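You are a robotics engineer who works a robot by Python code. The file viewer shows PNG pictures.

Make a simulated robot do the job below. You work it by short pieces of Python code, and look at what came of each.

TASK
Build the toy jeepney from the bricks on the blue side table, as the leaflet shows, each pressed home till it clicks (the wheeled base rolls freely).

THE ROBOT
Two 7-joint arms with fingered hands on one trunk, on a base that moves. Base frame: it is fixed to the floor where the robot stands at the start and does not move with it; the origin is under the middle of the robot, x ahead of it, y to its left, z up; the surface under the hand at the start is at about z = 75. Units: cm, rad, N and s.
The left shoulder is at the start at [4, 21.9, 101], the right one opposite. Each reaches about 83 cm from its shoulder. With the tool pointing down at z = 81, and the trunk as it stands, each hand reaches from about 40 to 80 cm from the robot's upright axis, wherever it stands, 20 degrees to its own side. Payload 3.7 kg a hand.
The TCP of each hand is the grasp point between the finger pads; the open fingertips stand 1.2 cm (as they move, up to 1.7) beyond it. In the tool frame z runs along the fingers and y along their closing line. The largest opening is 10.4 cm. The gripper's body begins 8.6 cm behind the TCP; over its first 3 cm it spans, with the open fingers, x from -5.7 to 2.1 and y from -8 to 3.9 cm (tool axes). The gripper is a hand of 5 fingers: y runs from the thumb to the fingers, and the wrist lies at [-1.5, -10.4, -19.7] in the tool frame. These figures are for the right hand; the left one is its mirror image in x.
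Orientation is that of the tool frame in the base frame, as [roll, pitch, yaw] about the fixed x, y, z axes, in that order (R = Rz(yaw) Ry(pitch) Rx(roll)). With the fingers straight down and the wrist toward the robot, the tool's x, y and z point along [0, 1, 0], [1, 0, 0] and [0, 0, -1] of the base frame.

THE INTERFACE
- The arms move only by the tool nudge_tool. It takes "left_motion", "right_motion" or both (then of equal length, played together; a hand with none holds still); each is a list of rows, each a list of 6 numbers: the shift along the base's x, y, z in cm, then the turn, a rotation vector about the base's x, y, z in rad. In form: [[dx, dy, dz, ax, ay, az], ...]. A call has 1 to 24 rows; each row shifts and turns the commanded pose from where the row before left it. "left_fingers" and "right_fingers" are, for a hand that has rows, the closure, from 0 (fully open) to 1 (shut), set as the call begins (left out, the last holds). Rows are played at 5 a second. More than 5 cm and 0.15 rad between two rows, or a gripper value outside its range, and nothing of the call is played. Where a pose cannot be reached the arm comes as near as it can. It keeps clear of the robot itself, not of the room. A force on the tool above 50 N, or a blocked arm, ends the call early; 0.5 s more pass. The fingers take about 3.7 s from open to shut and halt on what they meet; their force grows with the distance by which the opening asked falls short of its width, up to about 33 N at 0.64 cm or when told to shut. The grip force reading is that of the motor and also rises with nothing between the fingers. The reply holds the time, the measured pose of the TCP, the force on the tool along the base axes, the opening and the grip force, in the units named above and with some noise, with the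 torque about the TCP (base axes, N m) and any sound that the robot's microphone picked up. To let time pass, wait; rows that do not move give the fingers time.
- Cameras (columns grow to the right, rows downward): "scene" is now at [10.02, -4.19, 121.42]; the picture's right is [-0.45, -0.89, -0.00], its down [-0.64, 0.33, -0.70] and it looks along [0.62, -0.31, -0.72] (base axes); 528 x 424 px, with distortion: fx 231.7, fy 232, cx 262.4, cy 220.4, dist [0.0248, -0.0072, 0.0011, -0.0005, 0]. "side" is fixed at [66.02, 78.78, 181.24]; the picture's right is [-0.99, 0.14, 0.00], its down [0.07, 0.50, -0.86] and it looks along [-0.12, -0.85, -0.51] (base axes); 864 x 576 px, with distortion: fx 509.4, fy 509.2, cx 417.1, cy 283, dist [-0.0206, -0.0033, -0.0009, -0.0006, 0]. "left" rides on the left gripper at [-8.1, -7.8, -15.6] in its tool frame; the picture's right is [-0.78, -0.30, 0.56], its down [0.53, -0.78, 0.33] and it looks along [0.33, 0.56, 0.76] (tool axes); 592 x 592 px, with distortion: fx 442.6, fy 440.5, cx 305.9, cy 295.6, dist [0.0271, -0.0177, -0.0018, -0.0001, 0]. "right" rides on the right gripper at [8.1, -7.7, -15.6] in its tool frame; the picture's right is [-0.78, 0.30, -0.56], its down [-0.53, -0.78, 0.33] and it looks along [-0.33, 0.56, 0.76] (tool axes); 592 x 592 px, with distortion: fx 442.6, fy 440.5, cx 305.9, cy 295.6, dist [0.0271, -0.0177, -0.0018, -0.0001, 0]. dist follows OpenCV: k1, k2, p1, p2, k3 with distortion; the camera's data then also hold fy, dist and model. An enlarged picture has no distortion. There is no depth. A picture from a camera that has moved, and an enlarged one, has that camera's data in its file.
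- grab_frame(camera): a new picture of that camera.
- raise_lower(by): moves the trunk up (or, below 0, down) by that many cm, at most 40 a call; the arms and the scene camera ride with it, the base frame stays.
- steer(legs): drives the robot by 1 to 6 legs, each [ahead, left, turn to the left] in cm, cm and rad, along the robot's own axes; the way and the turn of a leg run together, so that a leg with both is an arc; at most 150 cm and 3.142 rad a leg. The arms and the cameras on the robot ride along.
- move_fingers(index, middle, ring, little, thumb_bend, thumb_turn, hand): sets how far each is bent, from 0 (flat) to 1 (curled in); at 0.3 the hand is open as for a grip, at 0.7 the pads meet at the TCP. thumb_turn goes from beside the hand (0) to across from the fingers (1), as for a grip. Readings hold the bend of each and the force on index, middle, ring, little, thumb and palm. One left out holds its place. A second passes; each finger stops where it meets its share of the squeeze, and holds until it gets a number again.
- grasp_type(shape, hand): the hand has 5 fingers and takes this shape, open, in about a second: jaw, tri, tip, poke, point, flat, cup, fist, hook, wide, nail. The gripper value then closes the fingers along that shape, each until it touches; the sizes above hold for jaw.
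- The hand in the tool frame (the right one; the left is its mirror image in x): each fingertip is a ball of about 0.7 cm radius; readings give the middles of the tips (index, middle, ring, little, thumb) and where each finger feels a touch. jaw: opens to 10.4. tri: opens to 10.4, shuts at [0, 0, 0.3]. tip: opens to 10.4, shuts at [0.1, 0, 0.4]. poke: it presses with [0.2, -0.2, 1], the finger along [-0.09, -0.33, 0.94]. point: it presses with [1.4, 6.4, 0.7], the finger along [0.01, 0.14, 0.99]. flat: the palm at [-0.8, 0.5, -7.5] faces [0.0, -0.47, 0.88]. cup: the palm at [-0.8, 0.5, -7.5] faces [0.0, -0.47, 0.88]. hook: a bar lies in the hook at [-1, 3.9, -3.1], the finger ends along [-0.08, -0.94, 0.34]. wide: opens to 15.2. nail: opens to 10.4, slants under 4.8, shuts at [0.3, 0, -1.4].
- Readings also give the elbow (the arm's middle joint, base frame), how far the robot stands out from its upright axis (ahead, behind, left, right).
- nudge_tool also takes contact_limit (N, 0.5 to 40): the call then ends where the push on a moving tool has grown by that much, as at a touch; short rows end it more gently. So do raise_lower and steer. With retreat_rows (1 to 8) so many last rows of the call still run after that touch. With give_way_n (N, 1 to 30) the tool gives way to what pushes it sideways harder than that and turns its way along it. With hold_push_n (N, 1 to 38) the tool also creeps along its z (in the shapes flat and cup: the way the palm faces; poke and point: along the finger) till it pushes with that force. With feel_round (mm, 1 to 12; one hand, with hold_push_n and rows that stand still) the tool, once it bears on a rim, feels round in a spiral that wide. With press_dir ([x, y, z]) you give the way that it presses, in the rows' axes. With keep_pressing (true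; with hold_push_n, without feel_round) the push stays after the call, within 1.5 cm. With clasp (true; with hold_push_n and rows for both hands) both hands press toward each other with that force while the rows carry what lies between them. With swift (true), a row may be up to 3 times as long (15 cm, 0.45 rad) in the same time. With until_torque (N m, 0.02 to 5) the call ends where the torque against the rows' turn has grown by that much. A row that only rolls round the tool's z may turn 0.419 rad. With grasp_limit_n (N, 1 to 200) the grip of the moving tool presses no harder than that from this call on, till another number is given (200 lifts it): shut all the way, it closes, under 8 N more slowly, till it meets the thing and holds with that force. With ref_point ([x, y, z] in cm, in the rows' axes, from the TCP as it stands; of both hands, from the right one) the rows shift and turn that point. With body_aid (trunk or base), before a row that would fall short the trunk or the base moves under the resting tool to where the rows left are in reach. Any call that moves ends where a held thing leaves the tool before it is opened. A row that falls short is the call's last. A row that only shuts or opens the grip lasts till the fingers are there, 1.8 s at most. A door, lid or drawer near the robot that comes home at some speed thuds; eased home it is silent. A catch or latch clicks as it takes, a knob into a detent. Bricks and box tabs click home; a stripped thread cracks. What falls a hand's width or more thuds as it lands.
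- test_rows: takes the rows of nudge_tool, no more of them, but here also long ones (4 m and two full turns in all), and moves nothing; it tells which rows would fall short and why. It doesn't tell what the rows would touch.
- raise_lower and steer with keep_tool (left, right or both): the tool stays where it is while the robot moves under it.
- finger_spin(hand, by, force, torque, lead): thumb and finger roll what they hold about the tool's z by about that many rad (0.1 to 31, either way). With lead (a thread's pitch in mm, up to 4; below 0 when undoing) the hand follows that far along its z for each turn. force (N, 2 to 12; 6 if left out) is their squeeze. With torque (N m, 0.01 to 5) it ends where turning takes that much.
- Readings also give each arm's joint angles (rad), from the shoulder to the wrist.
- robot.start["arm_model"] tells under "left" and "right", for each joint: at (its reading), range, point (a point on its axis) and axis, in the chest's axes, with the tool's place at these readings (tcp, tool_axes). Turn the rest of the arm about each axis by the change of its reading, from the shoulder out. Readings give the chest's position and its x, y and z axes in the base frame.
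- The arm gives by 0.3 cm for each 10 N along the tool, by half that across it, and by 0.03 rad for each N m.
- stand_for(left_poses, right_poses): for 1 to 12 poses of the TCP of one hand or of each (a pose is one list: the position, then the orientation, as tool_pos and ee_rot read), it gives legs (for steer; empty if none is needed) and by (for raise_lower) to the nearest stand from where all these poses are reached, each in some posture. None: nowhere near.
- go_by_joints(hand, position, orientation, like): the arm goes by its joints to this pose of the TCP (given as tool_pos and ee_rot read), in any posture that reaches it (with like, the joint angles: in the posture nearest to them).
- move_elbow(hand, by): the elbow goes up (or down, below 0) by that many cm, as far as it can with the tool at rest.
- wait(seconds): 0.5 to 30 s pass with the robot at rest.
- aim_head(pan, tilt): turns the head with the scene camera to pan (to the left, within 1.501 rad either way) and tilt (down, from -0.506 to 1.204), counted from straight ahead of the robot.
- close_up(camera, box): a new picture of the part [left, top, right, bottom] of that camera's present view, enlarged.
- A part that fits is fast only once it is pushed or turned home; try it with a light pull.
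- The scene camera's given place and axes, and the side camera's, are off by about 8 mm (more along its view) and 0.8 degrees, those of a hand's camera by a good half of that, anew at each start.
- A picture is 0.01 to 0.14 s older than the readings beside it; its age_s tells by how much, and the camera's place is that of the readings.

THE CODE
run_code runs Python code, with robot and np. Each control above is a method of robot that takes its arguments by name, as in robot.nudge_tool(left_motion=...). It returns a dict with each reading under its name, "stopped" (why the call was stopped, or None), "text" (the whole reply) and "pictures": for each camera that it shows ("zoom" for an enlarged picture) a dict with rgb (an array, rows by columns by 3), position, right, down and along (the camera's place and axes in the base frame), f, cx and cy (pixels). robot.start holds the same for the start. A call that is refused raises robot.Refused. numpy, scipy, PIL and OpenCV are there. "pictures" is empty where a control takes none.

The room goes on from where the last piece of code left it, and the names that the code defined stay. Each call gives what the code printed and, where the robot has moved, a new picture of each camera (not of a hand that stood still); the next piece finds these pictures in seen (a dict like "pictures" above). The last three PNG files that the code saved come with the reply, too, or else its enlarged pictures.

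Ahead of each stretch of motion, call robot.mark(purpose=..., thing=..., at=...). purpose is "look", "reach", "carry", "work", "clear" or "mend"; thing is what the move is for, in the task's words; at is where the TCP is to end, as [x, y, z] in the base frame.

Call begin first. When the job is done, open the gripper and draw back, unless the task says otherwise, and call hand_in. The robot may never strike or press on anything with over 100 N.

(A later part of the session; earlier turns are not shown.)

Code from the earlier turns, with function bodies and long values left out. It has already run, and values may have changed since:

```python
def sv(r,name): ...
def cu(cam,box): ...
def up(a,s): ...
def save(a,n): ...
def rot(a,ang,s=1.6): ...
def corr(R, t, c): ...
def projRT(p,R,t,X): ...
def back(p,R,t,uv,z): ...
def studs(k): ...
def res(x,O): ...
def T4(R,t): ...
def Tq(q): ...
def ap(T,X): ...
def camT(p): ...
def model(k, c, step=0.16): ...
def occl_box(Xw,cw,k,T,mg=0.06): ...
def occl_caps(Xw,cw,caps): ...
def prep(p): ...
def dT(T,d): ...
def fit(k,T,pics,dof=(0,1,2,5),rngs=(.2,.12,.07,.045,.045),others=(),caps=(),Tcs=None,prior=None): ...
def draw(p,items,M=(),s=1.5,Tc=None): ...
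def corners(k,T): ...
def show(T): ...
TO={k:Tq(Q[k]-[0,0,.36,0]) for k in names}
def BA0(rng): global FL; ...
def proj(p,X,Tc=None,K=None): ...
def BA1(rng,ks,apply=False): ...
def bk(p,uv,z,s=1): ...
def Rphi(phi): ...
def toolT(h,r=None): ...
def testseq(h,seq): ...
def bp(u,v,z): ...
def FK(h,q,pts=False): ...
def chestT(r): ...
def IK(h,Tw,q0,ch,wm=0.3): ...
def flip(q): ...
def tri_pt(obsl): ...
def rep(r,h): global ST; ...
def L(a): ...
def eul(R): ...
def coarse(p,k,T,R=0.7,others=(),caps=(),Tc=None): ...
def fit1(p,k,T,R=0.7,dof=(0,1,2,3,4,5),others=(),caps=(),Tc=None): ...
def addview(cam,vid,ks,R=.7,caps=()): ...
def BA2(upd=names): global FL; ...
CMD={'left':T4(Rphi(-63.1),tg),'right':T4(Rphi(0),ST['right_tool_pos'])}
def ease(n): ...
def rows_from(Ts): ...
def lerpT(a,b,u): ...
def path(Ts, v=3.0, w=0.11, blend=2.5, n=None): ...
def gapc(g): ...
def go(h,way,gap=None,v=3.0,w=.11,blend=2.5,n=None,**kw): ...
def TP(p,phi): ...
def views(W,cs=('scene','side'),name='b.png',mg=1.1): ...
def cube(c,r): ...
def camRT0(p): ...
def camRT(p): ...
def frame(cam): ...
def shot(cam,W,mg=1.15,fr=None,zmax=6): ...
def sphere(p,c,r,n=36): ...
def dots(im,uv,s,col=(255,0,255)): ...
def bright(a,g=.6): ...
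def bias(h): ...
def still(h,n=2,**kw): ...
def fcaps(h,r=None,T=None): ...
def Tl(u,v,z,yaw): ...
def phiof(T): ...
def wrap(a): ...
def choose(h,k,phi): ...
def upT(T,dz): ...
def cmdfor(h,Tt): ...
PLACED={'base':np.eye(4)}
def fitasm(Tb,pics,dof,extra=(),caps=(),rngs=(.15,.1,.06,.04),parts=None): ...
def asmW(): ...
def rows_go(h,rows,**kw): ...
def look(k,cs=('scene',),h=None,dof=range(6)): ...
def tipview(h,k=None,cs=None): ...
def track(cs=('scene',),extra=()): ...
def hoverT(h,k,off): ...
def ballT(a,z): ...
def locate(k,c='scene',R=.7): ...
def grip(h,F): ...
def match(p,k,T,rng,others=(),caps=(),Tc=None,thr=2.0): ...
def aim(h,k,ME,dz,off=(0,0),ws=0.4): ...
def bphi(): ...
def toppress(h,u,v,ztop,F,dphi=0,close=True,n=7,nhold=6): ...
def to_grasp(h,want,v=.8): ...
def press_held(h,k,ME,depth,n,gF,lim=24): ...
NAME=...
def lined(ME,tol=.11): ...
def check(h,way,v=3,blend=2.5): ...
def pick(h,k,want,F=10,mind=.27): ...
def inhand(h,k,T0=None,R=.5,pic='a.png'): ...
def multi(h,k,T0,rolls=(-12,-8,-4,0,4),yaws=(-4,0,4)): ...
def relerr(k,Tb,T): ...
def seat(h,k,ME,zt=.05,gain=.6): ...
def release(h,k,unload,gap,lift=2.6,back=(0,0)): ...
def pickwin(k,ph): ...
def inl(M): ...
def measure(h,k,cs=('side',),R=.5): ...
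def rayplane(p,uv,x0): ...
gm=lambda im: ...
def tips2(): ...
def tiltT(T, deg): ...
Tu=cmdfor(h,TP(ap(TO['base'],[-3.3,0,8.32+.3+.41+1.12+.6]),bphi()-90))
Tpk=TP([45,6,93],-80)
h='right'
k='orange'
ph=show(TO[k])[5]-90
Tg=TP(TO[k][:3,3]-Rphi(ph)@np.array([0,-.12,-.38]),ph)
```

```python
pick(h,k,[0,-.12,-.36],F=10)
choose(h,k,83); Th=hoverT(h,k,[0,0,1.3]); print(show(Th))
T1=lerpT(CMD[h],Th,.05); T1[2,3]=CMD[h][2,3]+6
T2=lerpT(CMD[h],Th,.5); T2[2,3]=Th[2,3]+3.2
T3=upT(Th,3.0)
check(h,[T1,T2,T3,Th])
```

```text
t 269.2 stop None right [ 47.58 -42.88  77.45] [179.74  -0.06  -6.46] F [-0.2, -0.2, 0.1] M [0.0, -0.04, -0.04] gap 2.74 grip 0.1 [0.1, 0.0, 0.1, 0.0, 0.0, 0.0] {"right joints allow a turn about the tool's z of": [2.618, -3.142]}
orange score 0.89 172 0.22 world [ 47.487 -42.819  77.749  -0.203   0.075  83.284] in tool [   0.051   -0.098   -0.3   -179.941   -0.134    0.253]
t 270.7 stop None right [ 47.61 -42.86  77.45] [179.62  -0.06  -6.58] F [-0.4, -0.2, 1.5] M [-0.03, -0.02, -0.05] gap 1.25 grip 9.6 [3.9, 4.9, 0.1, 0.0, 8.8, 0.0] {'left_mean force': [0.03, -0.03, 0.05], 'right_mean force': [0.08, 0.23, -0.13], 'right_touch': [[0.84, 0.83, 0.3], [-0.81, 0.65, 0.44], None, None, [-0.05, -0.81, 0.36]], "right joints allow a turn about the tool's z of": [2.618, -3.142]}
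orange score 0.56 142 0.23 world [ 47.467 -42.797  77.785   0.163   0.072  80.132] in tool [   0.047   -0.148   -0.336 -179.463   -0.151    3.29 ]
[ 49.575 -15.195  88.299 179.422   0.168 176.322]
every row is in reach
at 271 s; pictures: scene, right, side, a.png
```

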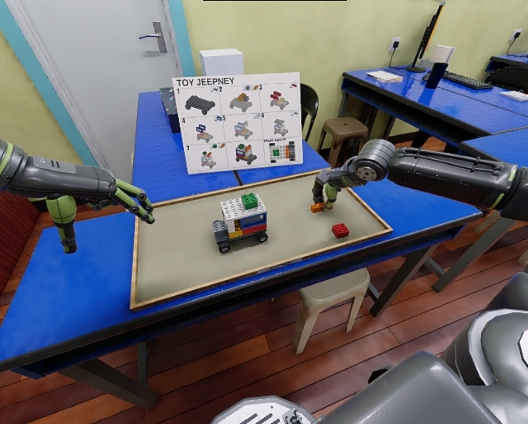

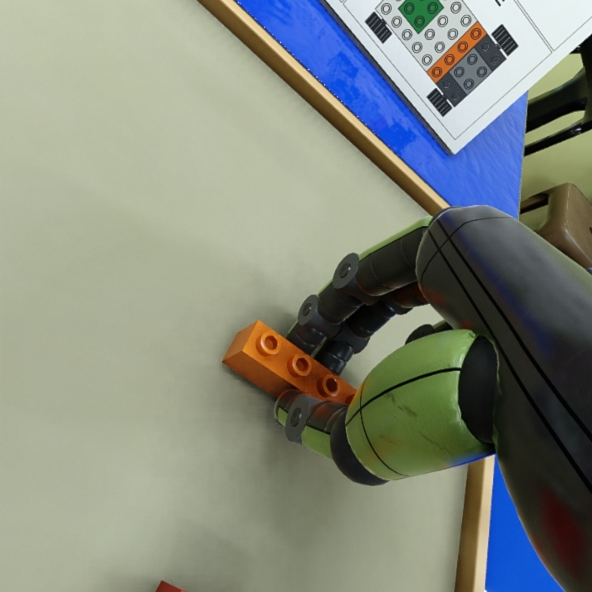

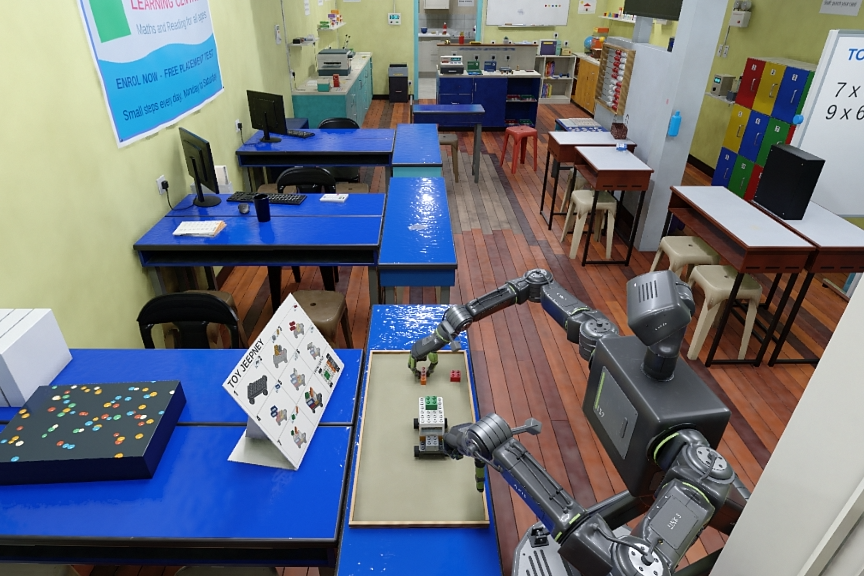

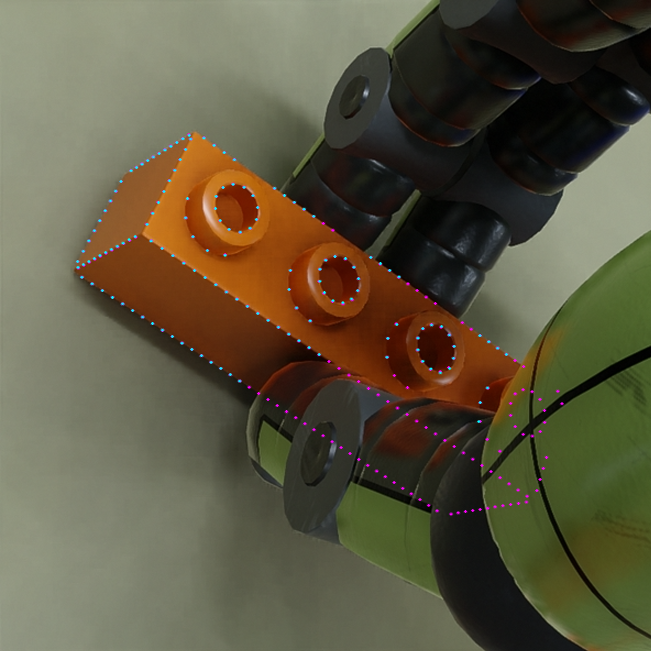

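```python
robot.mark(purpose='carry',thing=NAME[k],at=L(hoverT(h,k,[0,0,0])[:3,3]))
r=go(h,[T1,T2,T3,Th],v=2.8,w=.11,blend=2.5)
ME=measure(h,k,cs=('scene','side'))
```

```text
t 274.9 stop None right [ 49.59 -15.18  88.31] [179.51  -0.29  86.3 ] F [0.2, -0.7, -0.7] M [-0.01, -0.01, -0.05] gap 1.14 grip 10.2 [3.8, 5.4, 0.1, 0.0, 9.4, 0.0] {'right_touch': [[0.74, 0.85, 0.38], [-0.74, 0.8, 0.35], None, None, [-0.02, -0.71, 0.28]], "right joints allow a turn about the tool's z of": [3.84, -2.094]}
orange score 0.75 131 0.3 world [ 49.578 -15.317  88.607  -0.102  -0.376 174.625] in tool [   0.005   -0.135   -0.298 -179.618    0.075    1.675]
 hand cam: base [ 49.295 -17.683  79.116   0.127   0.03   82.797] 562 679 ERR [-0.019  0.046  1.172  0.25  -0.124  1.827]
base [ 49.245 -17.529  78.945   0.      0.     82.933] 0.71
  scene ERR [-0.06  -0.048  1.172  0.251 -0.123  2.049] 161
base [ 49.278 -17.525  78.945   0.      0.     82.972] 0.39
  side ERR [-0.1    0.061  1.172  0.251 -0.123  2.257] 120
at 275 s; pictures: scene, right, side, a.png
```

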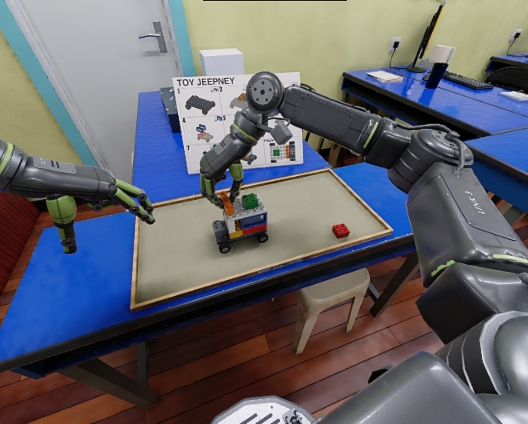

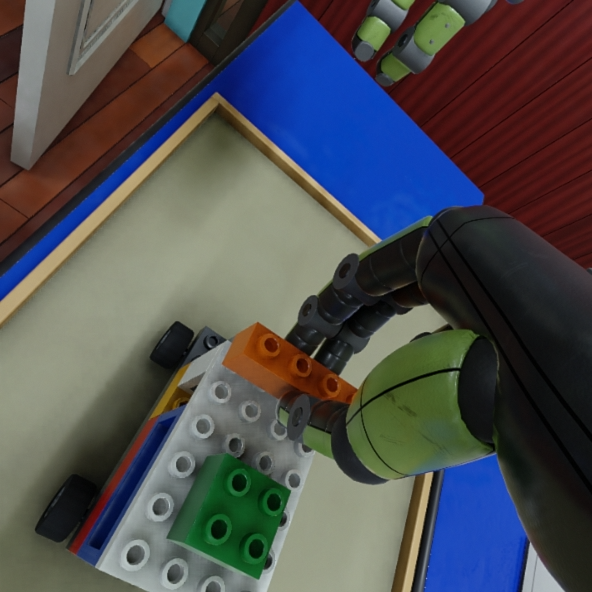

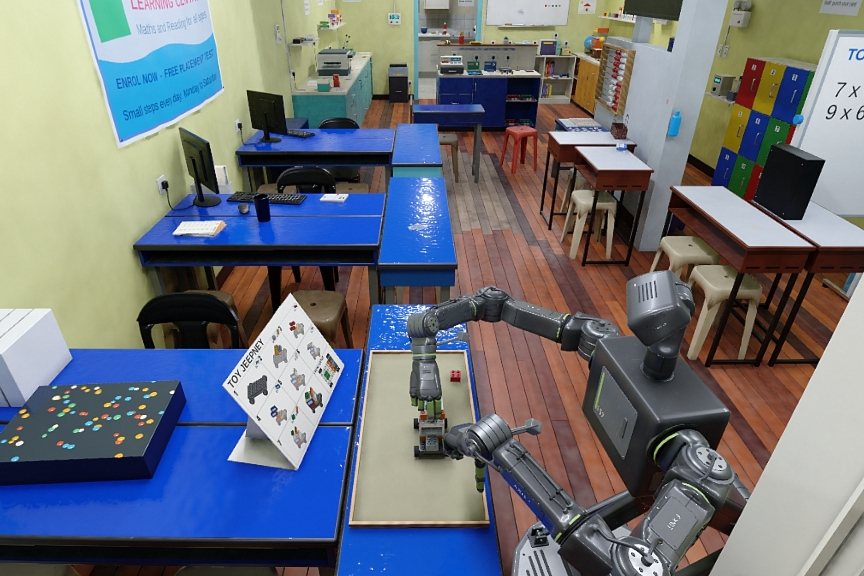

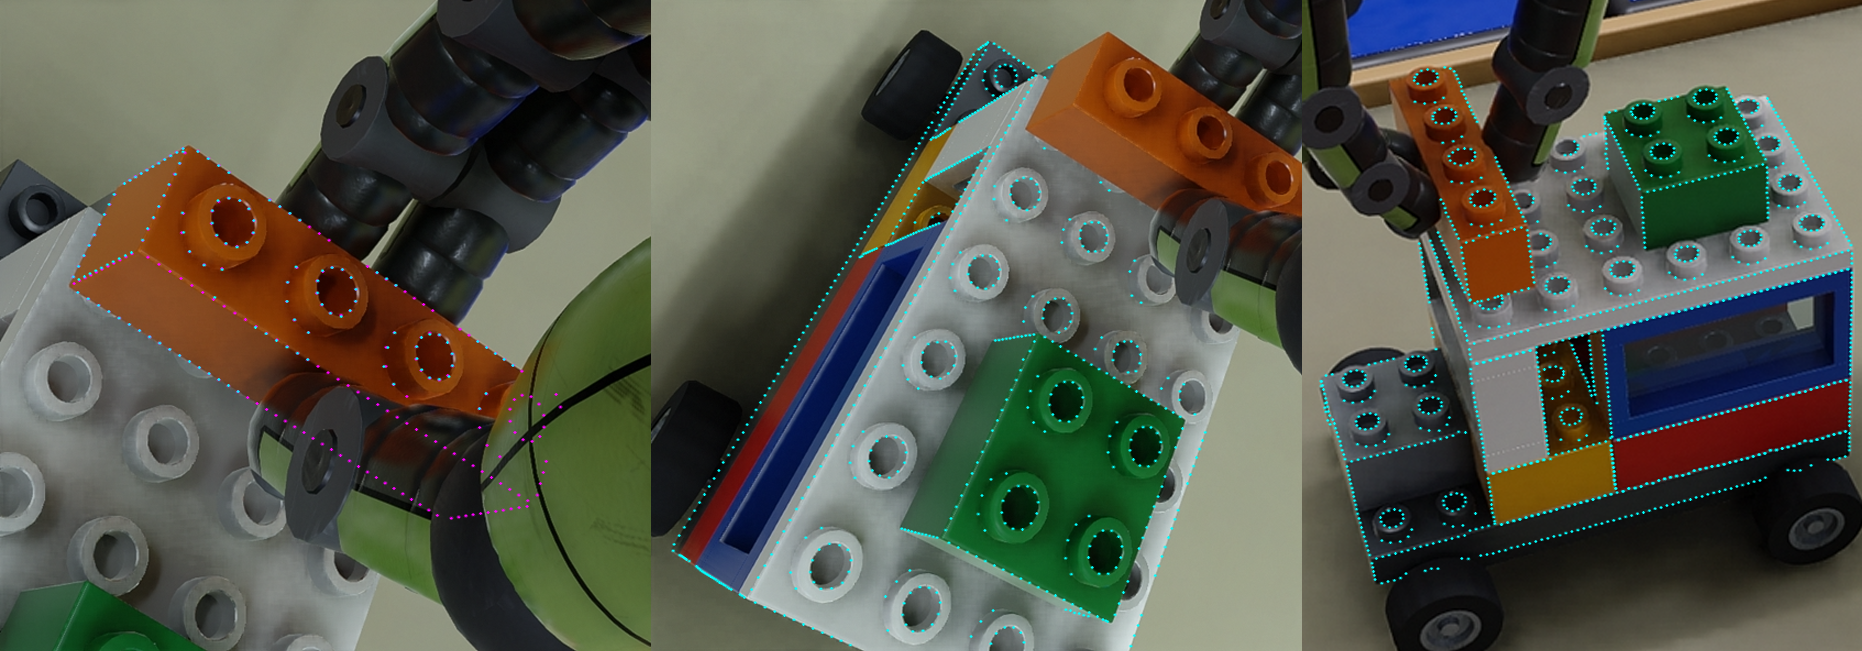

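```python
r=go(h,[aim(h,k,ME,.52,ws=.15)],n=3)
ME=measure(h,k,cs=('scene','side'))
```

```text
t 276.6 stop None right [ 49.55 -15.08  87.47] [179.74   0.    84.81] F [0.5, 0.9, -0.2] M [0.03, 0.0, -0.01] gap 1.14 grip 10.2 [4.0, 5.4, 0.0, 0.0, 9.3, 0.0] {'right_touch': [[0.83, 0.76, 0.32], [-0.86, 0.67, 0.46], None, None, [-0.02, -0.82, 0.25]], "right joints allow a turn about the tool's z of": [3.84, -2.094]}
orange score 0.81 129 0.32 world [ 49.534 -15.215  87.767   0.149  -0.12  173.14 ] in tool [   0.004   -0.135   -0.298 -179.588    0.112    1.67 ]
 hand cam: base [ 49.187 -17.568  78.985   0.239   0.094  82.756] 533 666 ERR [-0.038 -0.015  0.466 -0.119  0.056  0.384]
base [ 49.259 -17.524  78.945   0.      0.     83.018] 0.72
  scene ERR [-0.08  -0.073  0.466 -0.119  0.056  0.531] 162
base [ 49.576 -18.229  78.945   0.      0.     83.244] 0.36
  side ERR [-0.052 -0.06   0.466 -0.121  0.052  4.09 ] 64
at 277 s; pictures: scene, right, side, a.png
```

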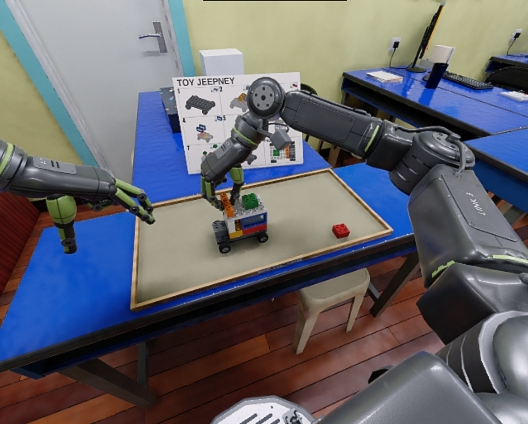

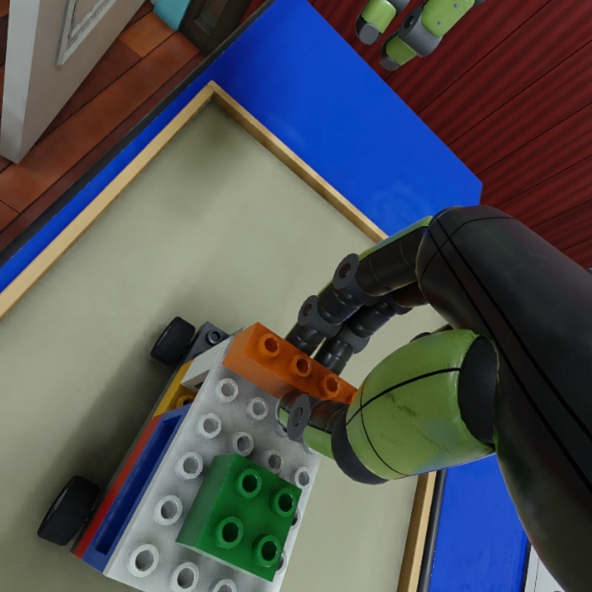

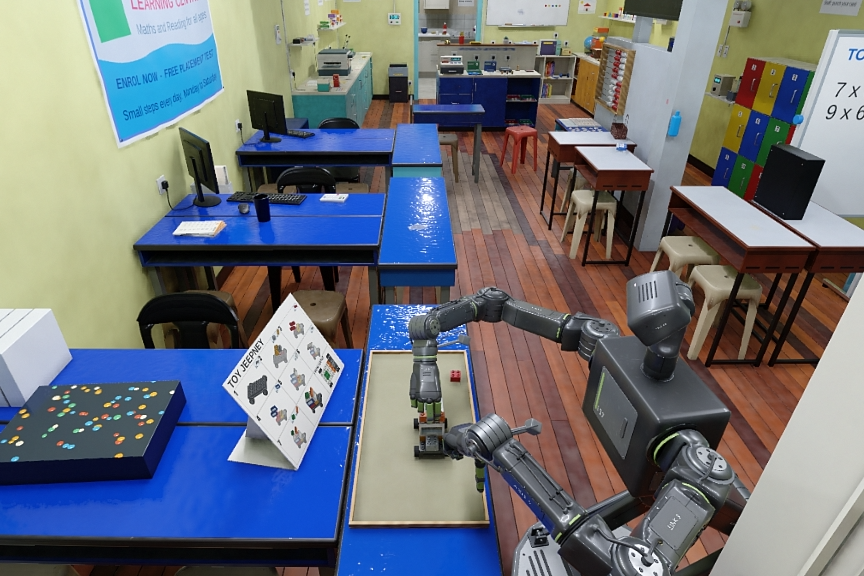

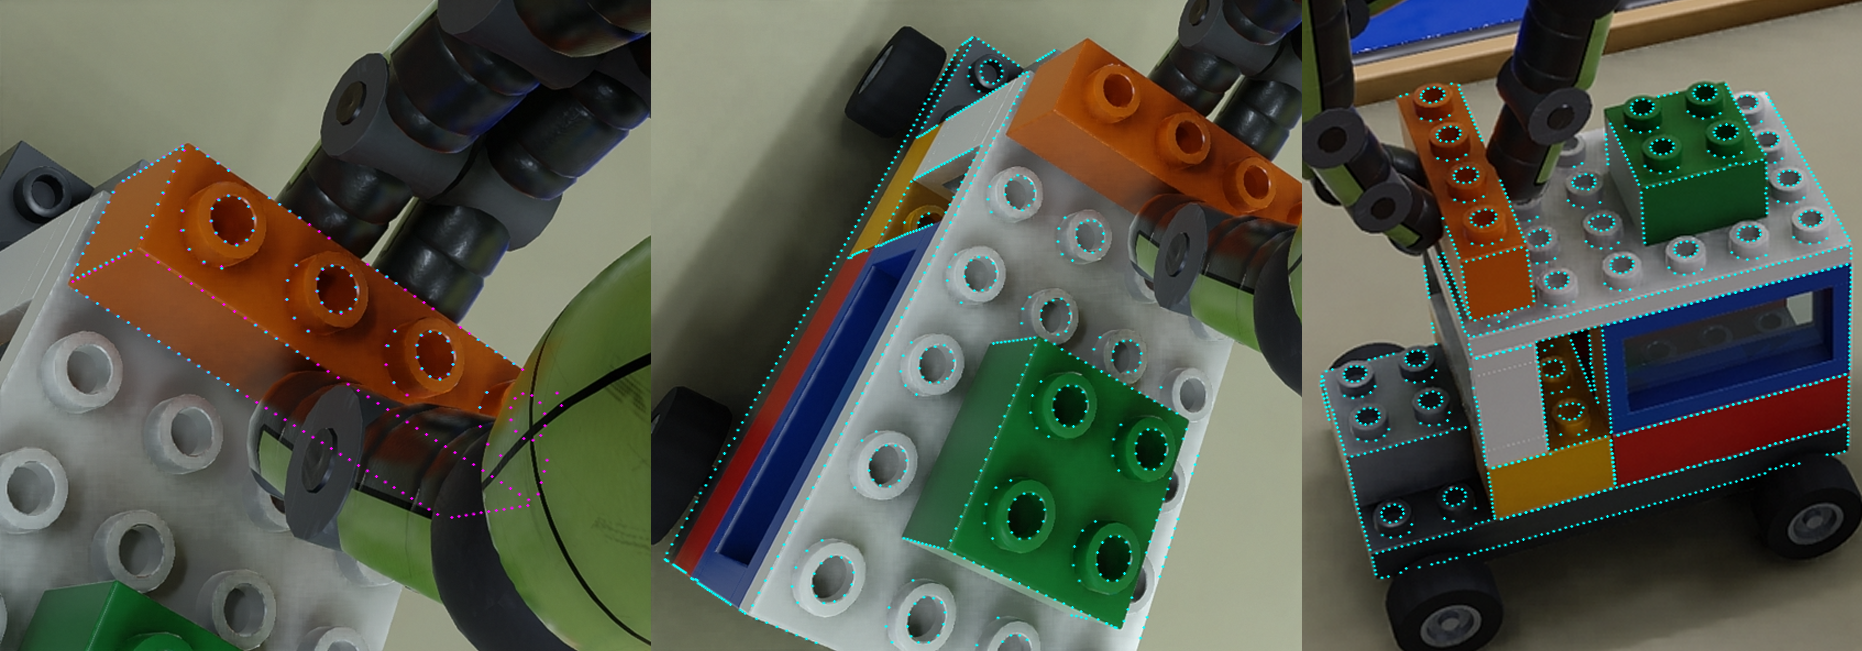

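```python
TO['base']=ME['scene'][0]
ME2={'x':(0,0,np.array([-.06,0,.52,0,0,.45]))}
r=seat(h,k,ME2,zt=.05,gain=.8)
ME=measure(h,k,cs=('scene',))
```

```text
t 277.3 stop None right [ 49.53 -15.01  87.42] [179.68   0.17  84.24] F [0.8, -0.5, 3.1] M [0.01, -0.02, 0.02] gap 1.14 grip 10.0 [4.1, 5.6, 0.0, 0.0, 9.6, 0.0] {'right_touch': [[0.85, 0.72, 0.3], [-0.8, 0.74, 0.41], None, None, [-0.01, -0.79, 0.27]], "right joints allow a turn about the tool's z of": [3.84, -2.094]}
orange score 0.8 132 0.28 world [ 49.51  -15.15   87.767   0.094   0.251 172.538] in tool [   0.005   -0.14    -0.348 -179.581   -0.089    1.698]
 hand cam: base [ 49.169 -17.577  79.143   0.093   0.16   82.694] 529 654 ERR [ 0.029 -0.027  0.31  -0.344 -0.066 -0.157]
base [ 49.249 -17.508  78.945   0.      0.     82.952] 0.71
  scene ERR [ 0.005 -0.078  0.31  -0.344 -0.067  0.02 ] 162
at 277 s; pictures: scene, side, a.png
```

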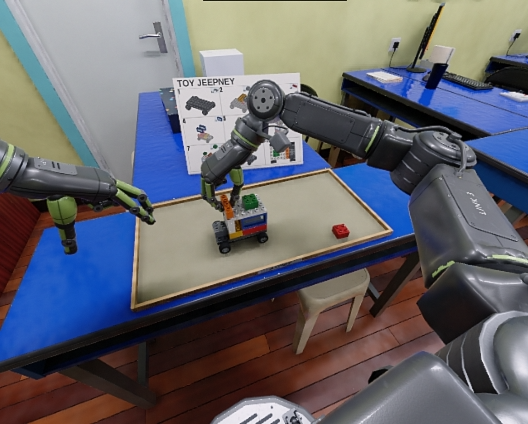

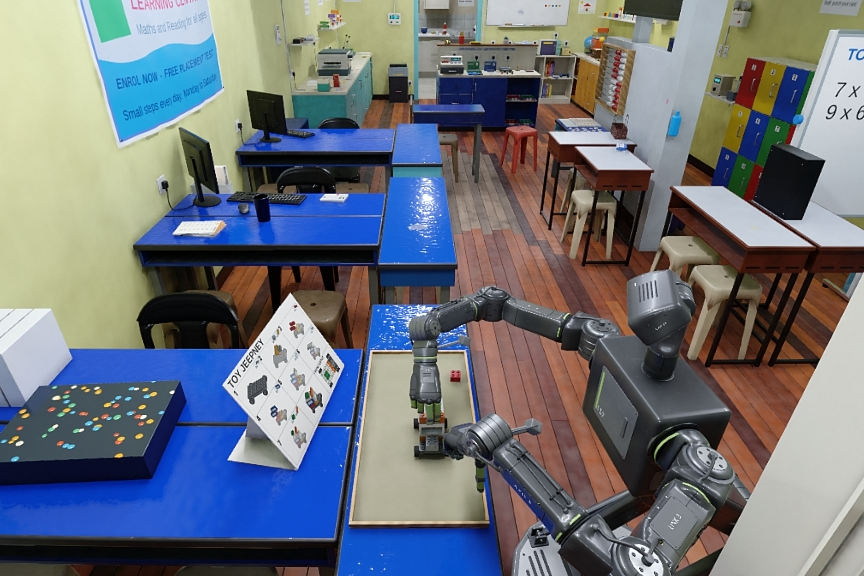

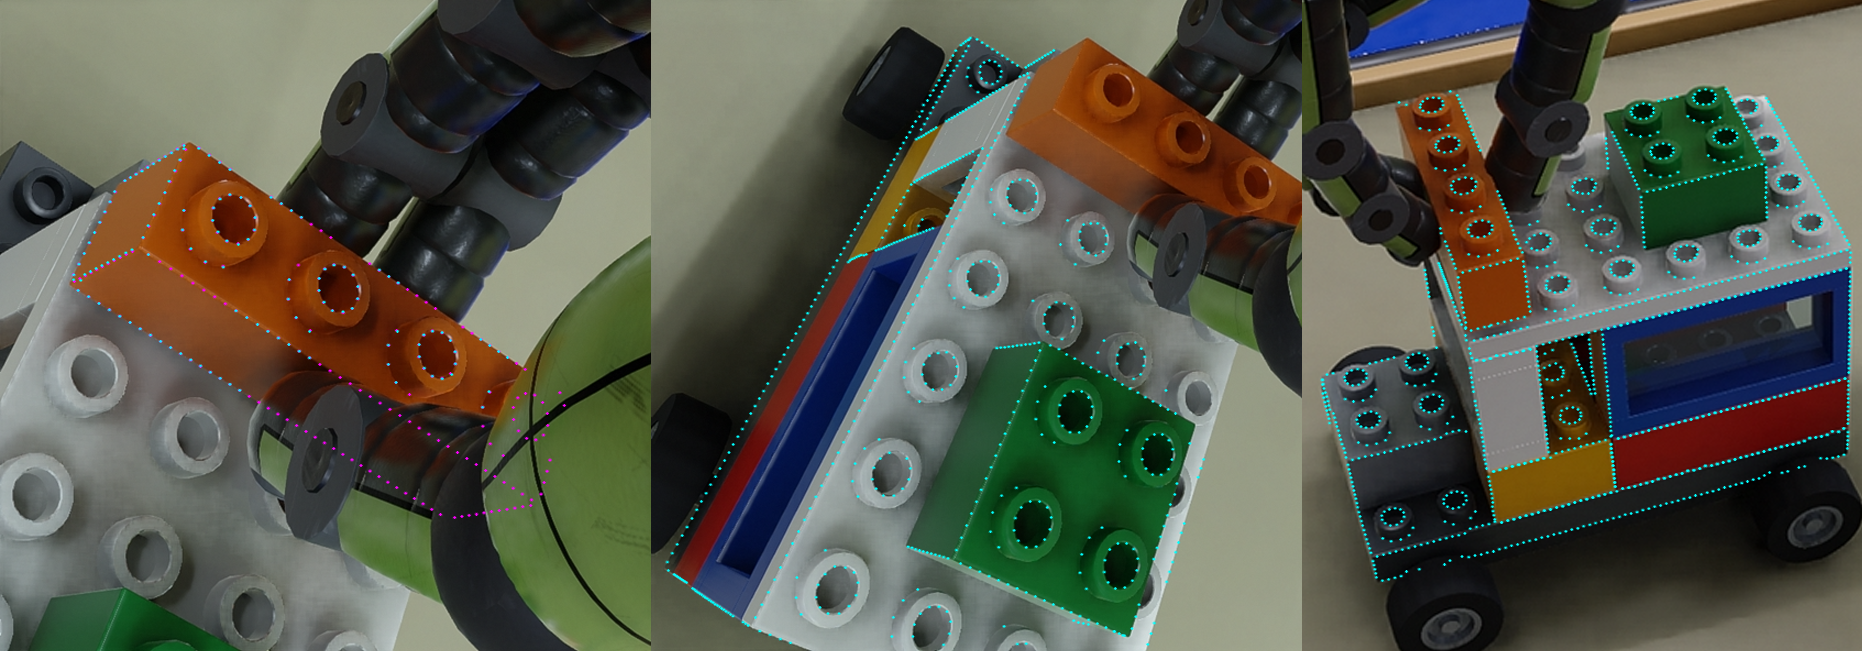

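```python
r=rows_go(h,[[0,0,-.22,0,0,0]]*4)
ME=measure(h,k,cs=('scene',))
```

```text
t 278.4 stop None right [ 49.61 -15.03  86.92] [179.34   0.4   84.35] F [-0.1, 0.6, 12.8] M [-0.04, -0.01, 0.0] gap 1.16 grip 9.7 [4.5, 6.6, 0.0, 0.1, 12.7, 0.1] {'right_touch': [[0.81, 0.72, 0.32], [-0.76, 0.73, 0.38], None, None, [-0.06, -0.9, 0.42]], "right joints allow a turn about the tool's z of": [3.84, -2.269], 'heard': 'click'}
orange score 0.77 130 0.28 world [ 49.6   -15.17   87.336  -0.297   0.286 172.685] in tool [  -0.007   -0.135   -0.418 -179.622    0.095    1.667]
 hand cam: base [ 49.255 -17.574  79.052   0.144   0.027  82.825] 505 637 ERR [ 0.035 -0.036 -0.035 -0.431 -0.324 -0.139]
base [ 49.274 -17.407  78.945   0.      0.     82.965] 0.71
  scene ERR [ 0.    -0.095 -0.035 -0.431 -0.325  0.032] 150
at 278 s; pictures: scene, right, side, a.png
```

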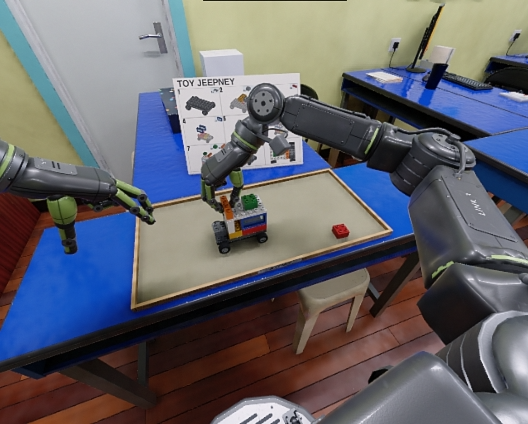

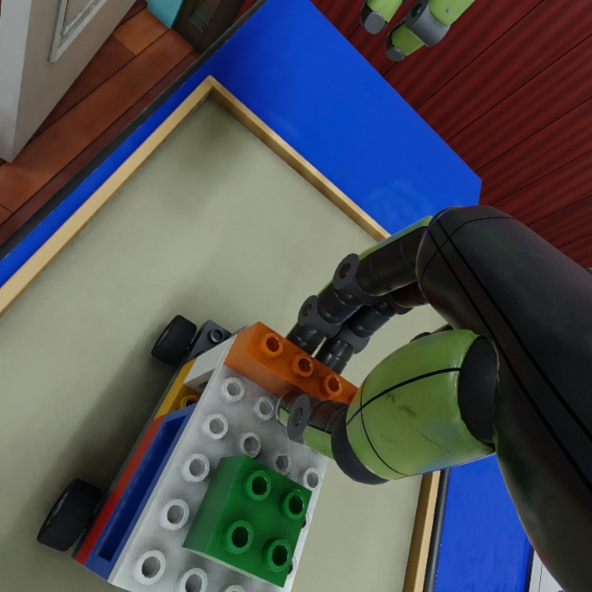

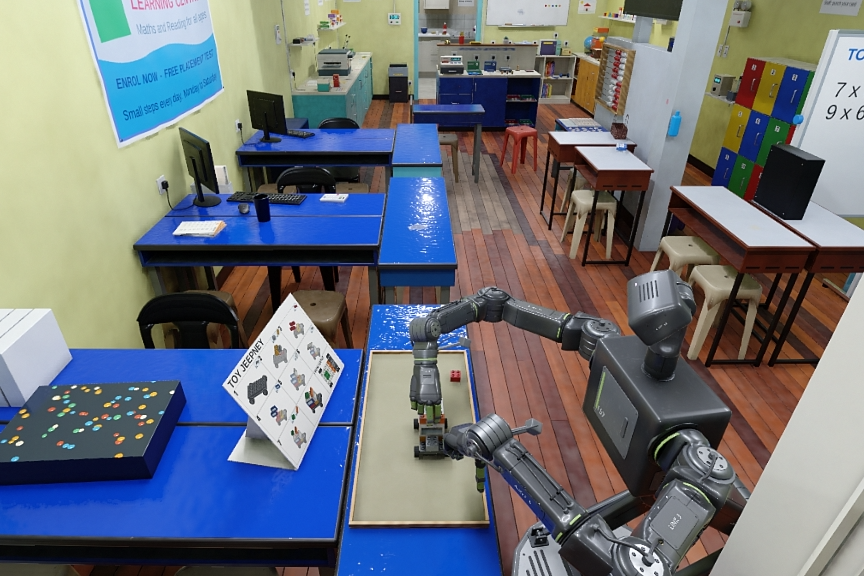

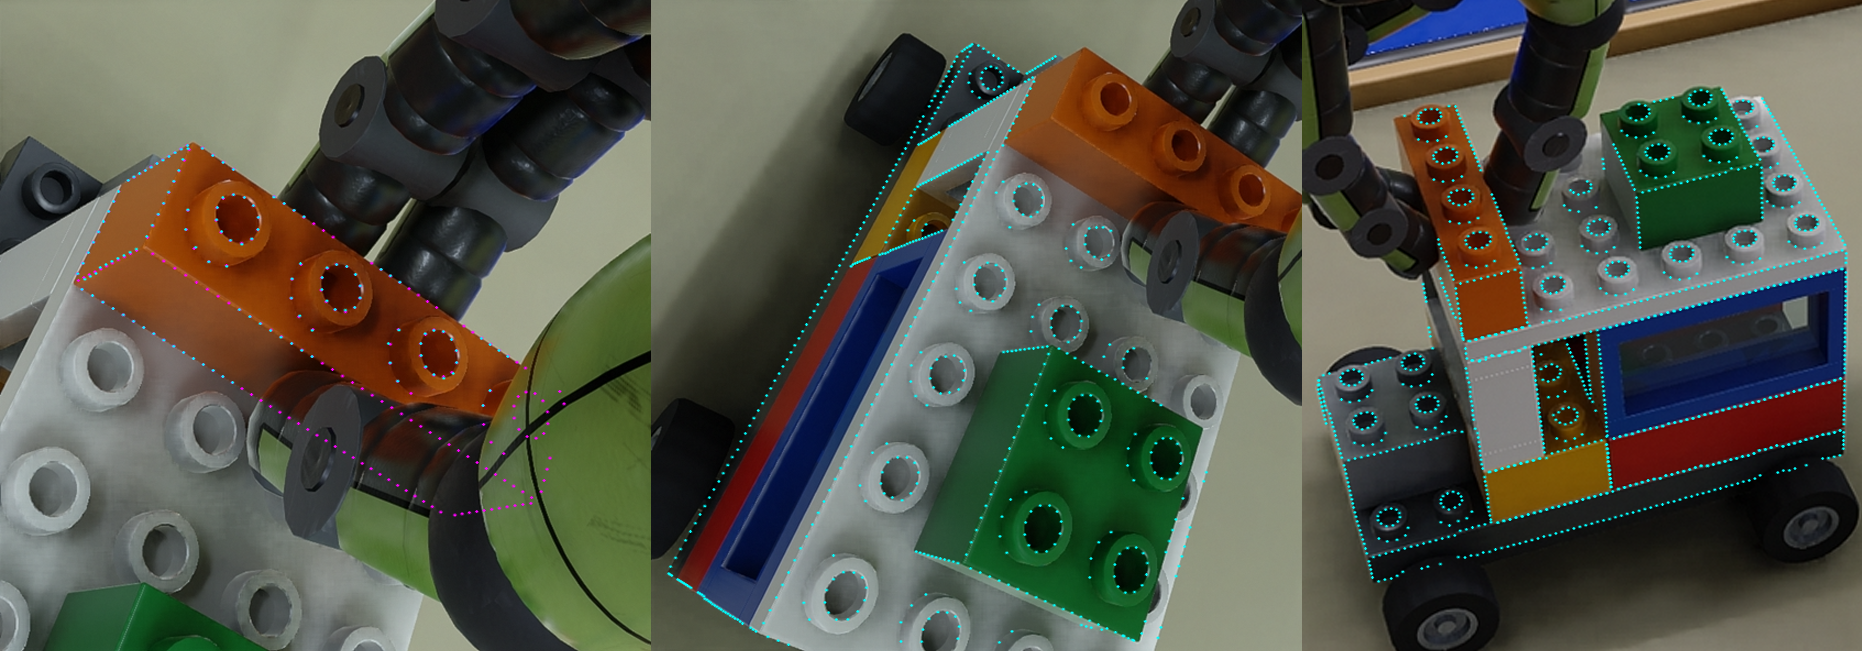

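```python
r=release(h,k,.85,2.2)
Tpk=TP([46,-42,95],60)
r=go(h,[upT(CMD[h],4.0)],v=1.6)
robot.mark(purpose='clear',thing=NAME[k],at=L(Tpk[:3,3]))
assert check(h,[upT(CMD[h],2.5),Tpk])
r=go(h,[upT(CMD[h],2.5),Tpk],gap=10.4,v=3.5)
track(('scene',))
for kk in PLACED:
    if kk=='base': continue
    print(kk)
    try: look(kk,('scene','side'),dof=(2,))
    except Exception as e: print('  ',repr(e)[:80])
views(asmW(),('scene','side'),'b.png'); views(asmW(),('left','right'),'a.png')
locate('spare'); print(show(TO['spare']))
```

```text
t 279.3 stop None right [ 49.65 -15.06  87.13] [179.68  -0.06  84.24] F [-0.1, 0.0, -0.1] M [0.02, -0.02, -0.04] gap 1.15 grip 9.7 [3.9, 5.4, 0.2, 0.0, 9.3, 0.0] {'right_touch': [[0.71, 0.68, 0.28], [-0.82, 0.74, 0.49], None, None, [0.02, -0.85, 0.29]], "right joints allow a turn about the tool's z of": [3.84, -2.094]}
t 280.7 stop None right [ 49.62 -15.07  87.17] [179.68  -0.06  84.24] F [0.6, -0.2, -0.8] M [0.02, -0.03, 0.01] gap 2.19 grip 0.1 [0.0, 0.1, 0.0, 0.1, 0.1, 0.1] {'left_mean force': [-0.16, -0.12, -0.21], 'right_mean force': [-0.03, -0.06, -0.06], "right joints allow a turn about the tool's z of": [3.84, -2.094]}
[[0.93, 1.76, 0.28], [-0.81, 1.74, 0.43], [-2.49, -0.62, -6.03], [-3.74, -0.83, -6.49], [-0.04, -1.89, 0.33]]
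t 281.7 stop None right [ 49.63 -15.05  91.18] [179.68  -0.06  84.24] F [0.8, 0.2, -0.4] M [0.0, -0.05, 0.0] gap 2.2 grip 0.1 [0.1, 0.0, 0.0, 0.1, 0.0, 0.1] {"right joints allow a turn about the tool's z of": [3.84, -1.92]}
every row is in reach
t 284.5 stop None right [ 45.9  -41.99  94.91] [-179.85   -0.34   60.  ] F [-0.6, -0.3, 0.6] M [0.01, 0.02, 0.02] gap 9.51 grip 0.0 [0.0, 0.0, 0.0, 0.0, 0.1, 0.1] {"right joints allow a turn about the tool's z of": [3.491, -0.698]}
base [ 49.261 -17.556  78.945   0.      0.     82.918] 0.88
yellow
  scene base [ 49.257 -17.547  78.945   0.      0.     82.958] ERR [-0.    0.   -0.01  0.    0.   -0.  ] 113
  side base [ 49.276 -17.553  78.945   0.      0.     82.953] ERR [-0.     0.    -0.029  0.     0.    -0.   ] 35
grey
  scene base [ 49.259 -17.547  78.945   0.      0.     82.94 ] ERR [ 0.     0.    -0.012  0.     0.     0.   ] 136
  side base [ 49.274 -17.552  78.945   0.      0.     82.972] ERR [ 0.     0.    -0.001  0.     0.    -0.   ] 176
red1
  scene base [ 49.257 -17.547  78.945   0.      0.     82.962] ERR [-0. -0.  0.  0.  0. -0.] 0
  side base [ 49.275 -17.552  78.945   0.      0.     82.963] ERR [ 0.  0.  0.  0.  0. -0.] 0
red2
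  scene base [ 49.257 -17.547  78.945   0.      0.     82.982] ERR [-0.    -0.    -0.031  0.     0.    -0.   ] 100
  side base [ 49.275 -17.552  78.945   0.      0.     82.962] ERR [0. 0. 0. 0. 0. 0.] 0
blue1
  scene base [ 49.256 -17.548  78.945   0.      0.     82.984] ERR [-0.    -0.     0.002  0.     0.    -0.   ] 137
  side base [ 49.275 -17.552  78.945   0.      0.     82.963] ERR [-0. -0. -0.  0.  0.  0.] 0
blue2
  scene base [ 49.257 -17.547  78.945   0.      0.     82.968] ERR [ 0. -0. -0.  0.  0. -0.] 0
  side base [ 49.275 -17.552  78.945   0.      0.     82.964] ERR [ 0. -0.  0.  0.  0.  0.] 0
white
  scene base [ 49.258 -17.547  78.945   0.      0.     82.962] ERR [ 0.    0.   -0.02  0.    0.   -0.  ] 74
  side base [ 49.275 -17.553  78.945   0.      0.     82.953] ERR [ 0.     0.    -0.036  0.     0.    -0.   ] 87
plate
  scene base [ 49.244 -17.545  78.945   0.      0.     82.902] ERR [ 0.    -0.     0.019  0.     0.     0.   ] 382
  side base [ 49.275 -17.551  78.945   0.      0.     82.974] ERR [-0.     0.     0.004  0.     0.    -0.   ] 310
green
  scene base [ 49.256 -17.548  78.945   0.      0.     82.958] ERR [ 0.    -0.    -0.002  0.     0.     0.   ] 164
  side base [ 49.274 -17.552  78.945   0.      0.     82.962] ERR [-0.     0.     0.002  0.     0.     0.   ] 165
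orange
  scene base [ 49.255 -17.545  78.945   0.      0.     83.01 ] ERR [ 0.   -0.    0.02  0.    0.    0.  ] 196
  side base [ 49.276 -17.549  78.945   0.      0.     82.955] ERR [0.    0.    0.013 0.    0.    0.   ] 206
spare [ 37.622 -41.312  77.662   0.      0.     77.893] 0.9 194 0.22
[ 37.634 -41.324  77.662   0.      0.     77.994]
at 309 s; pictures: scene, right, side, b.png, a.png
```

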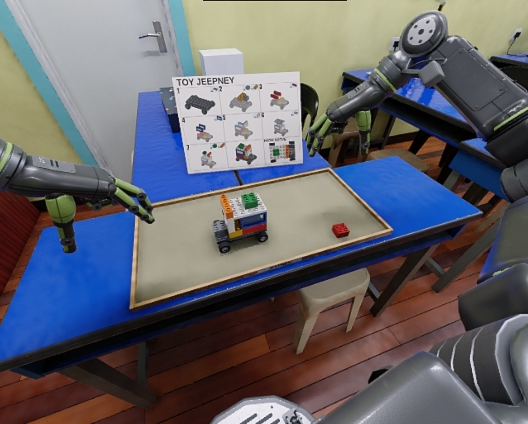

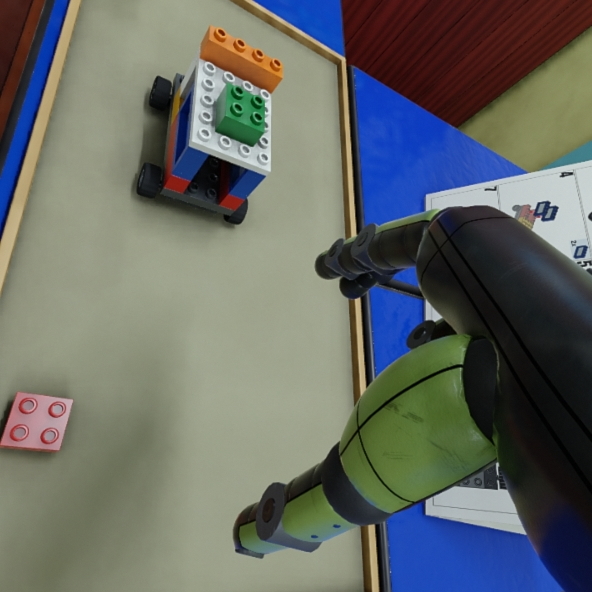

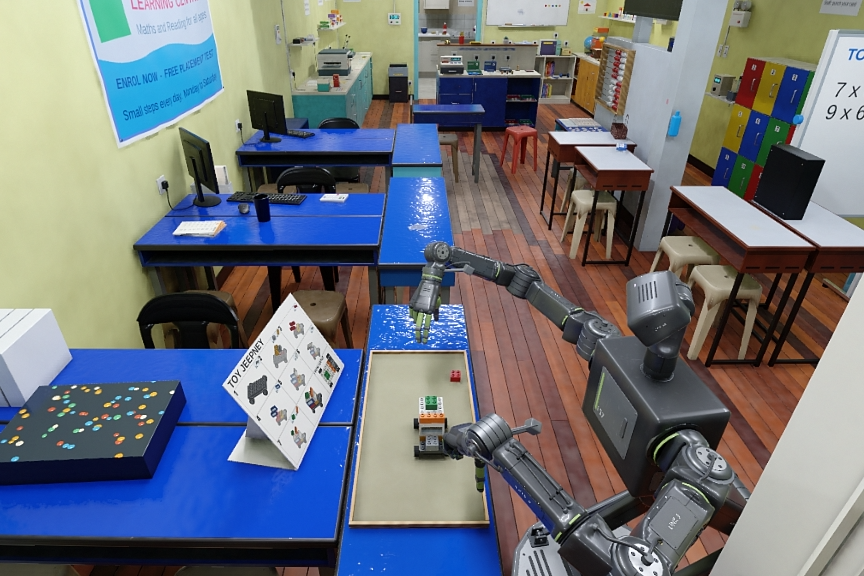

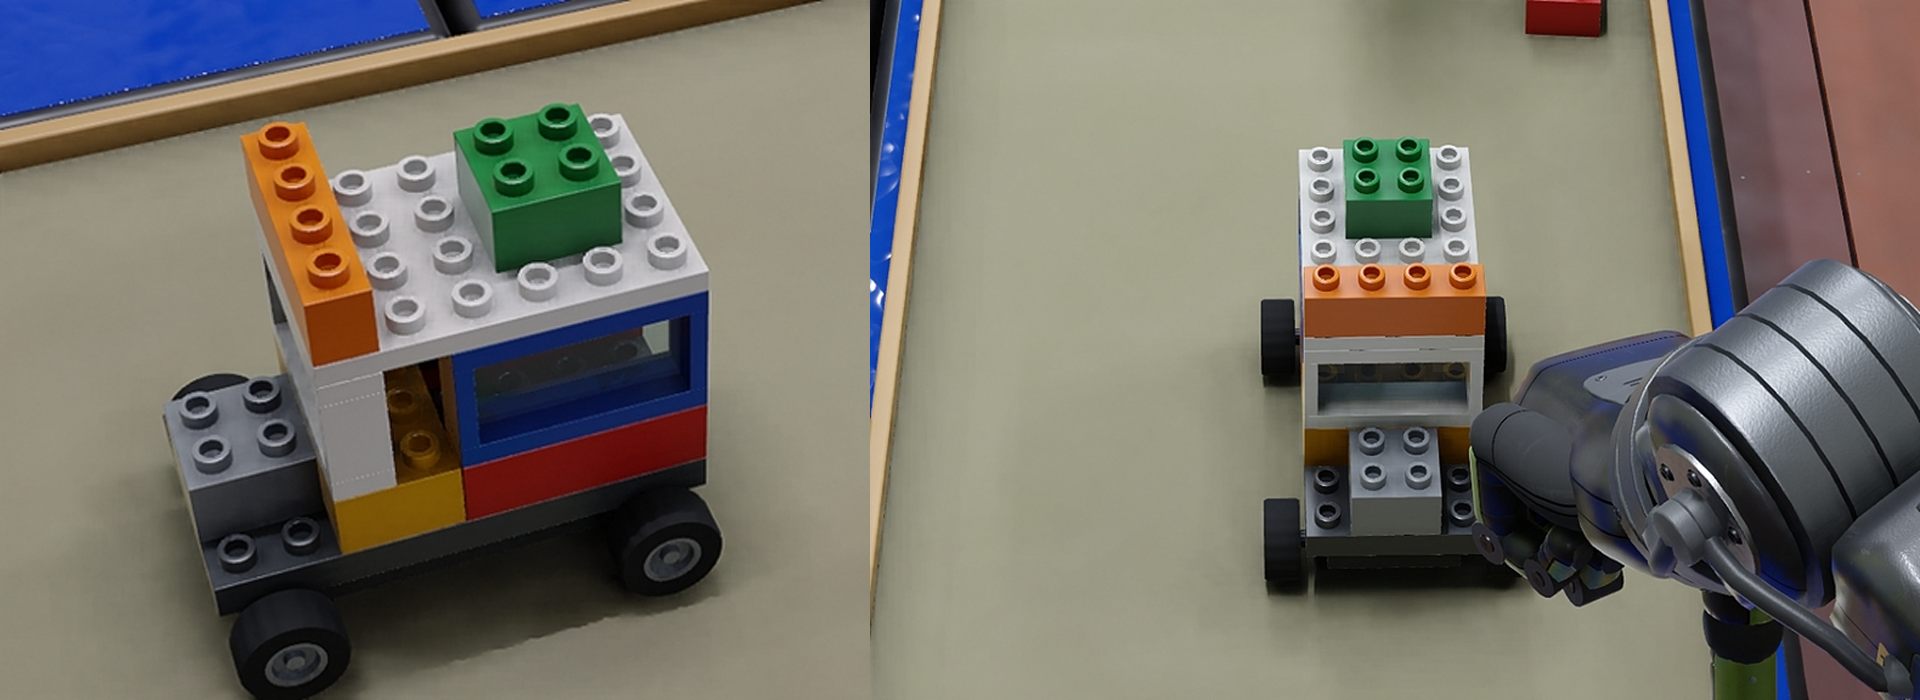

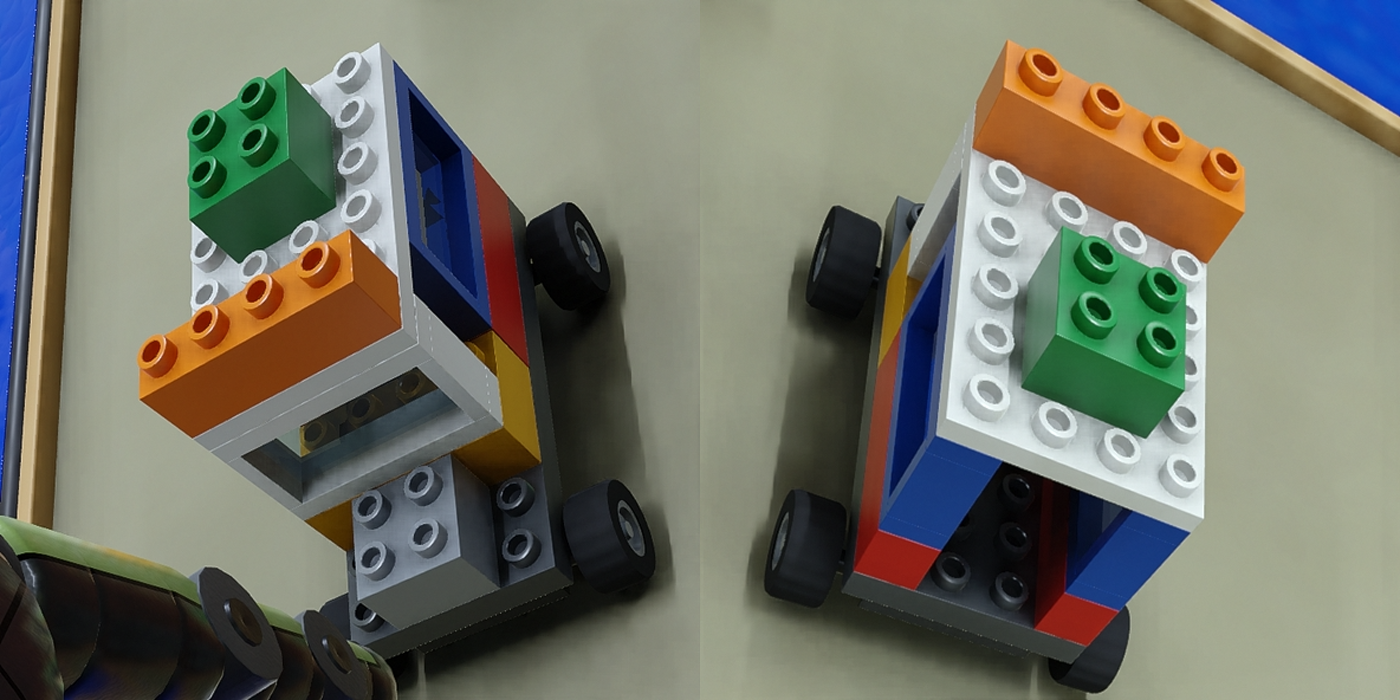

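Request:
hand_in()

```text
Handed in.
```

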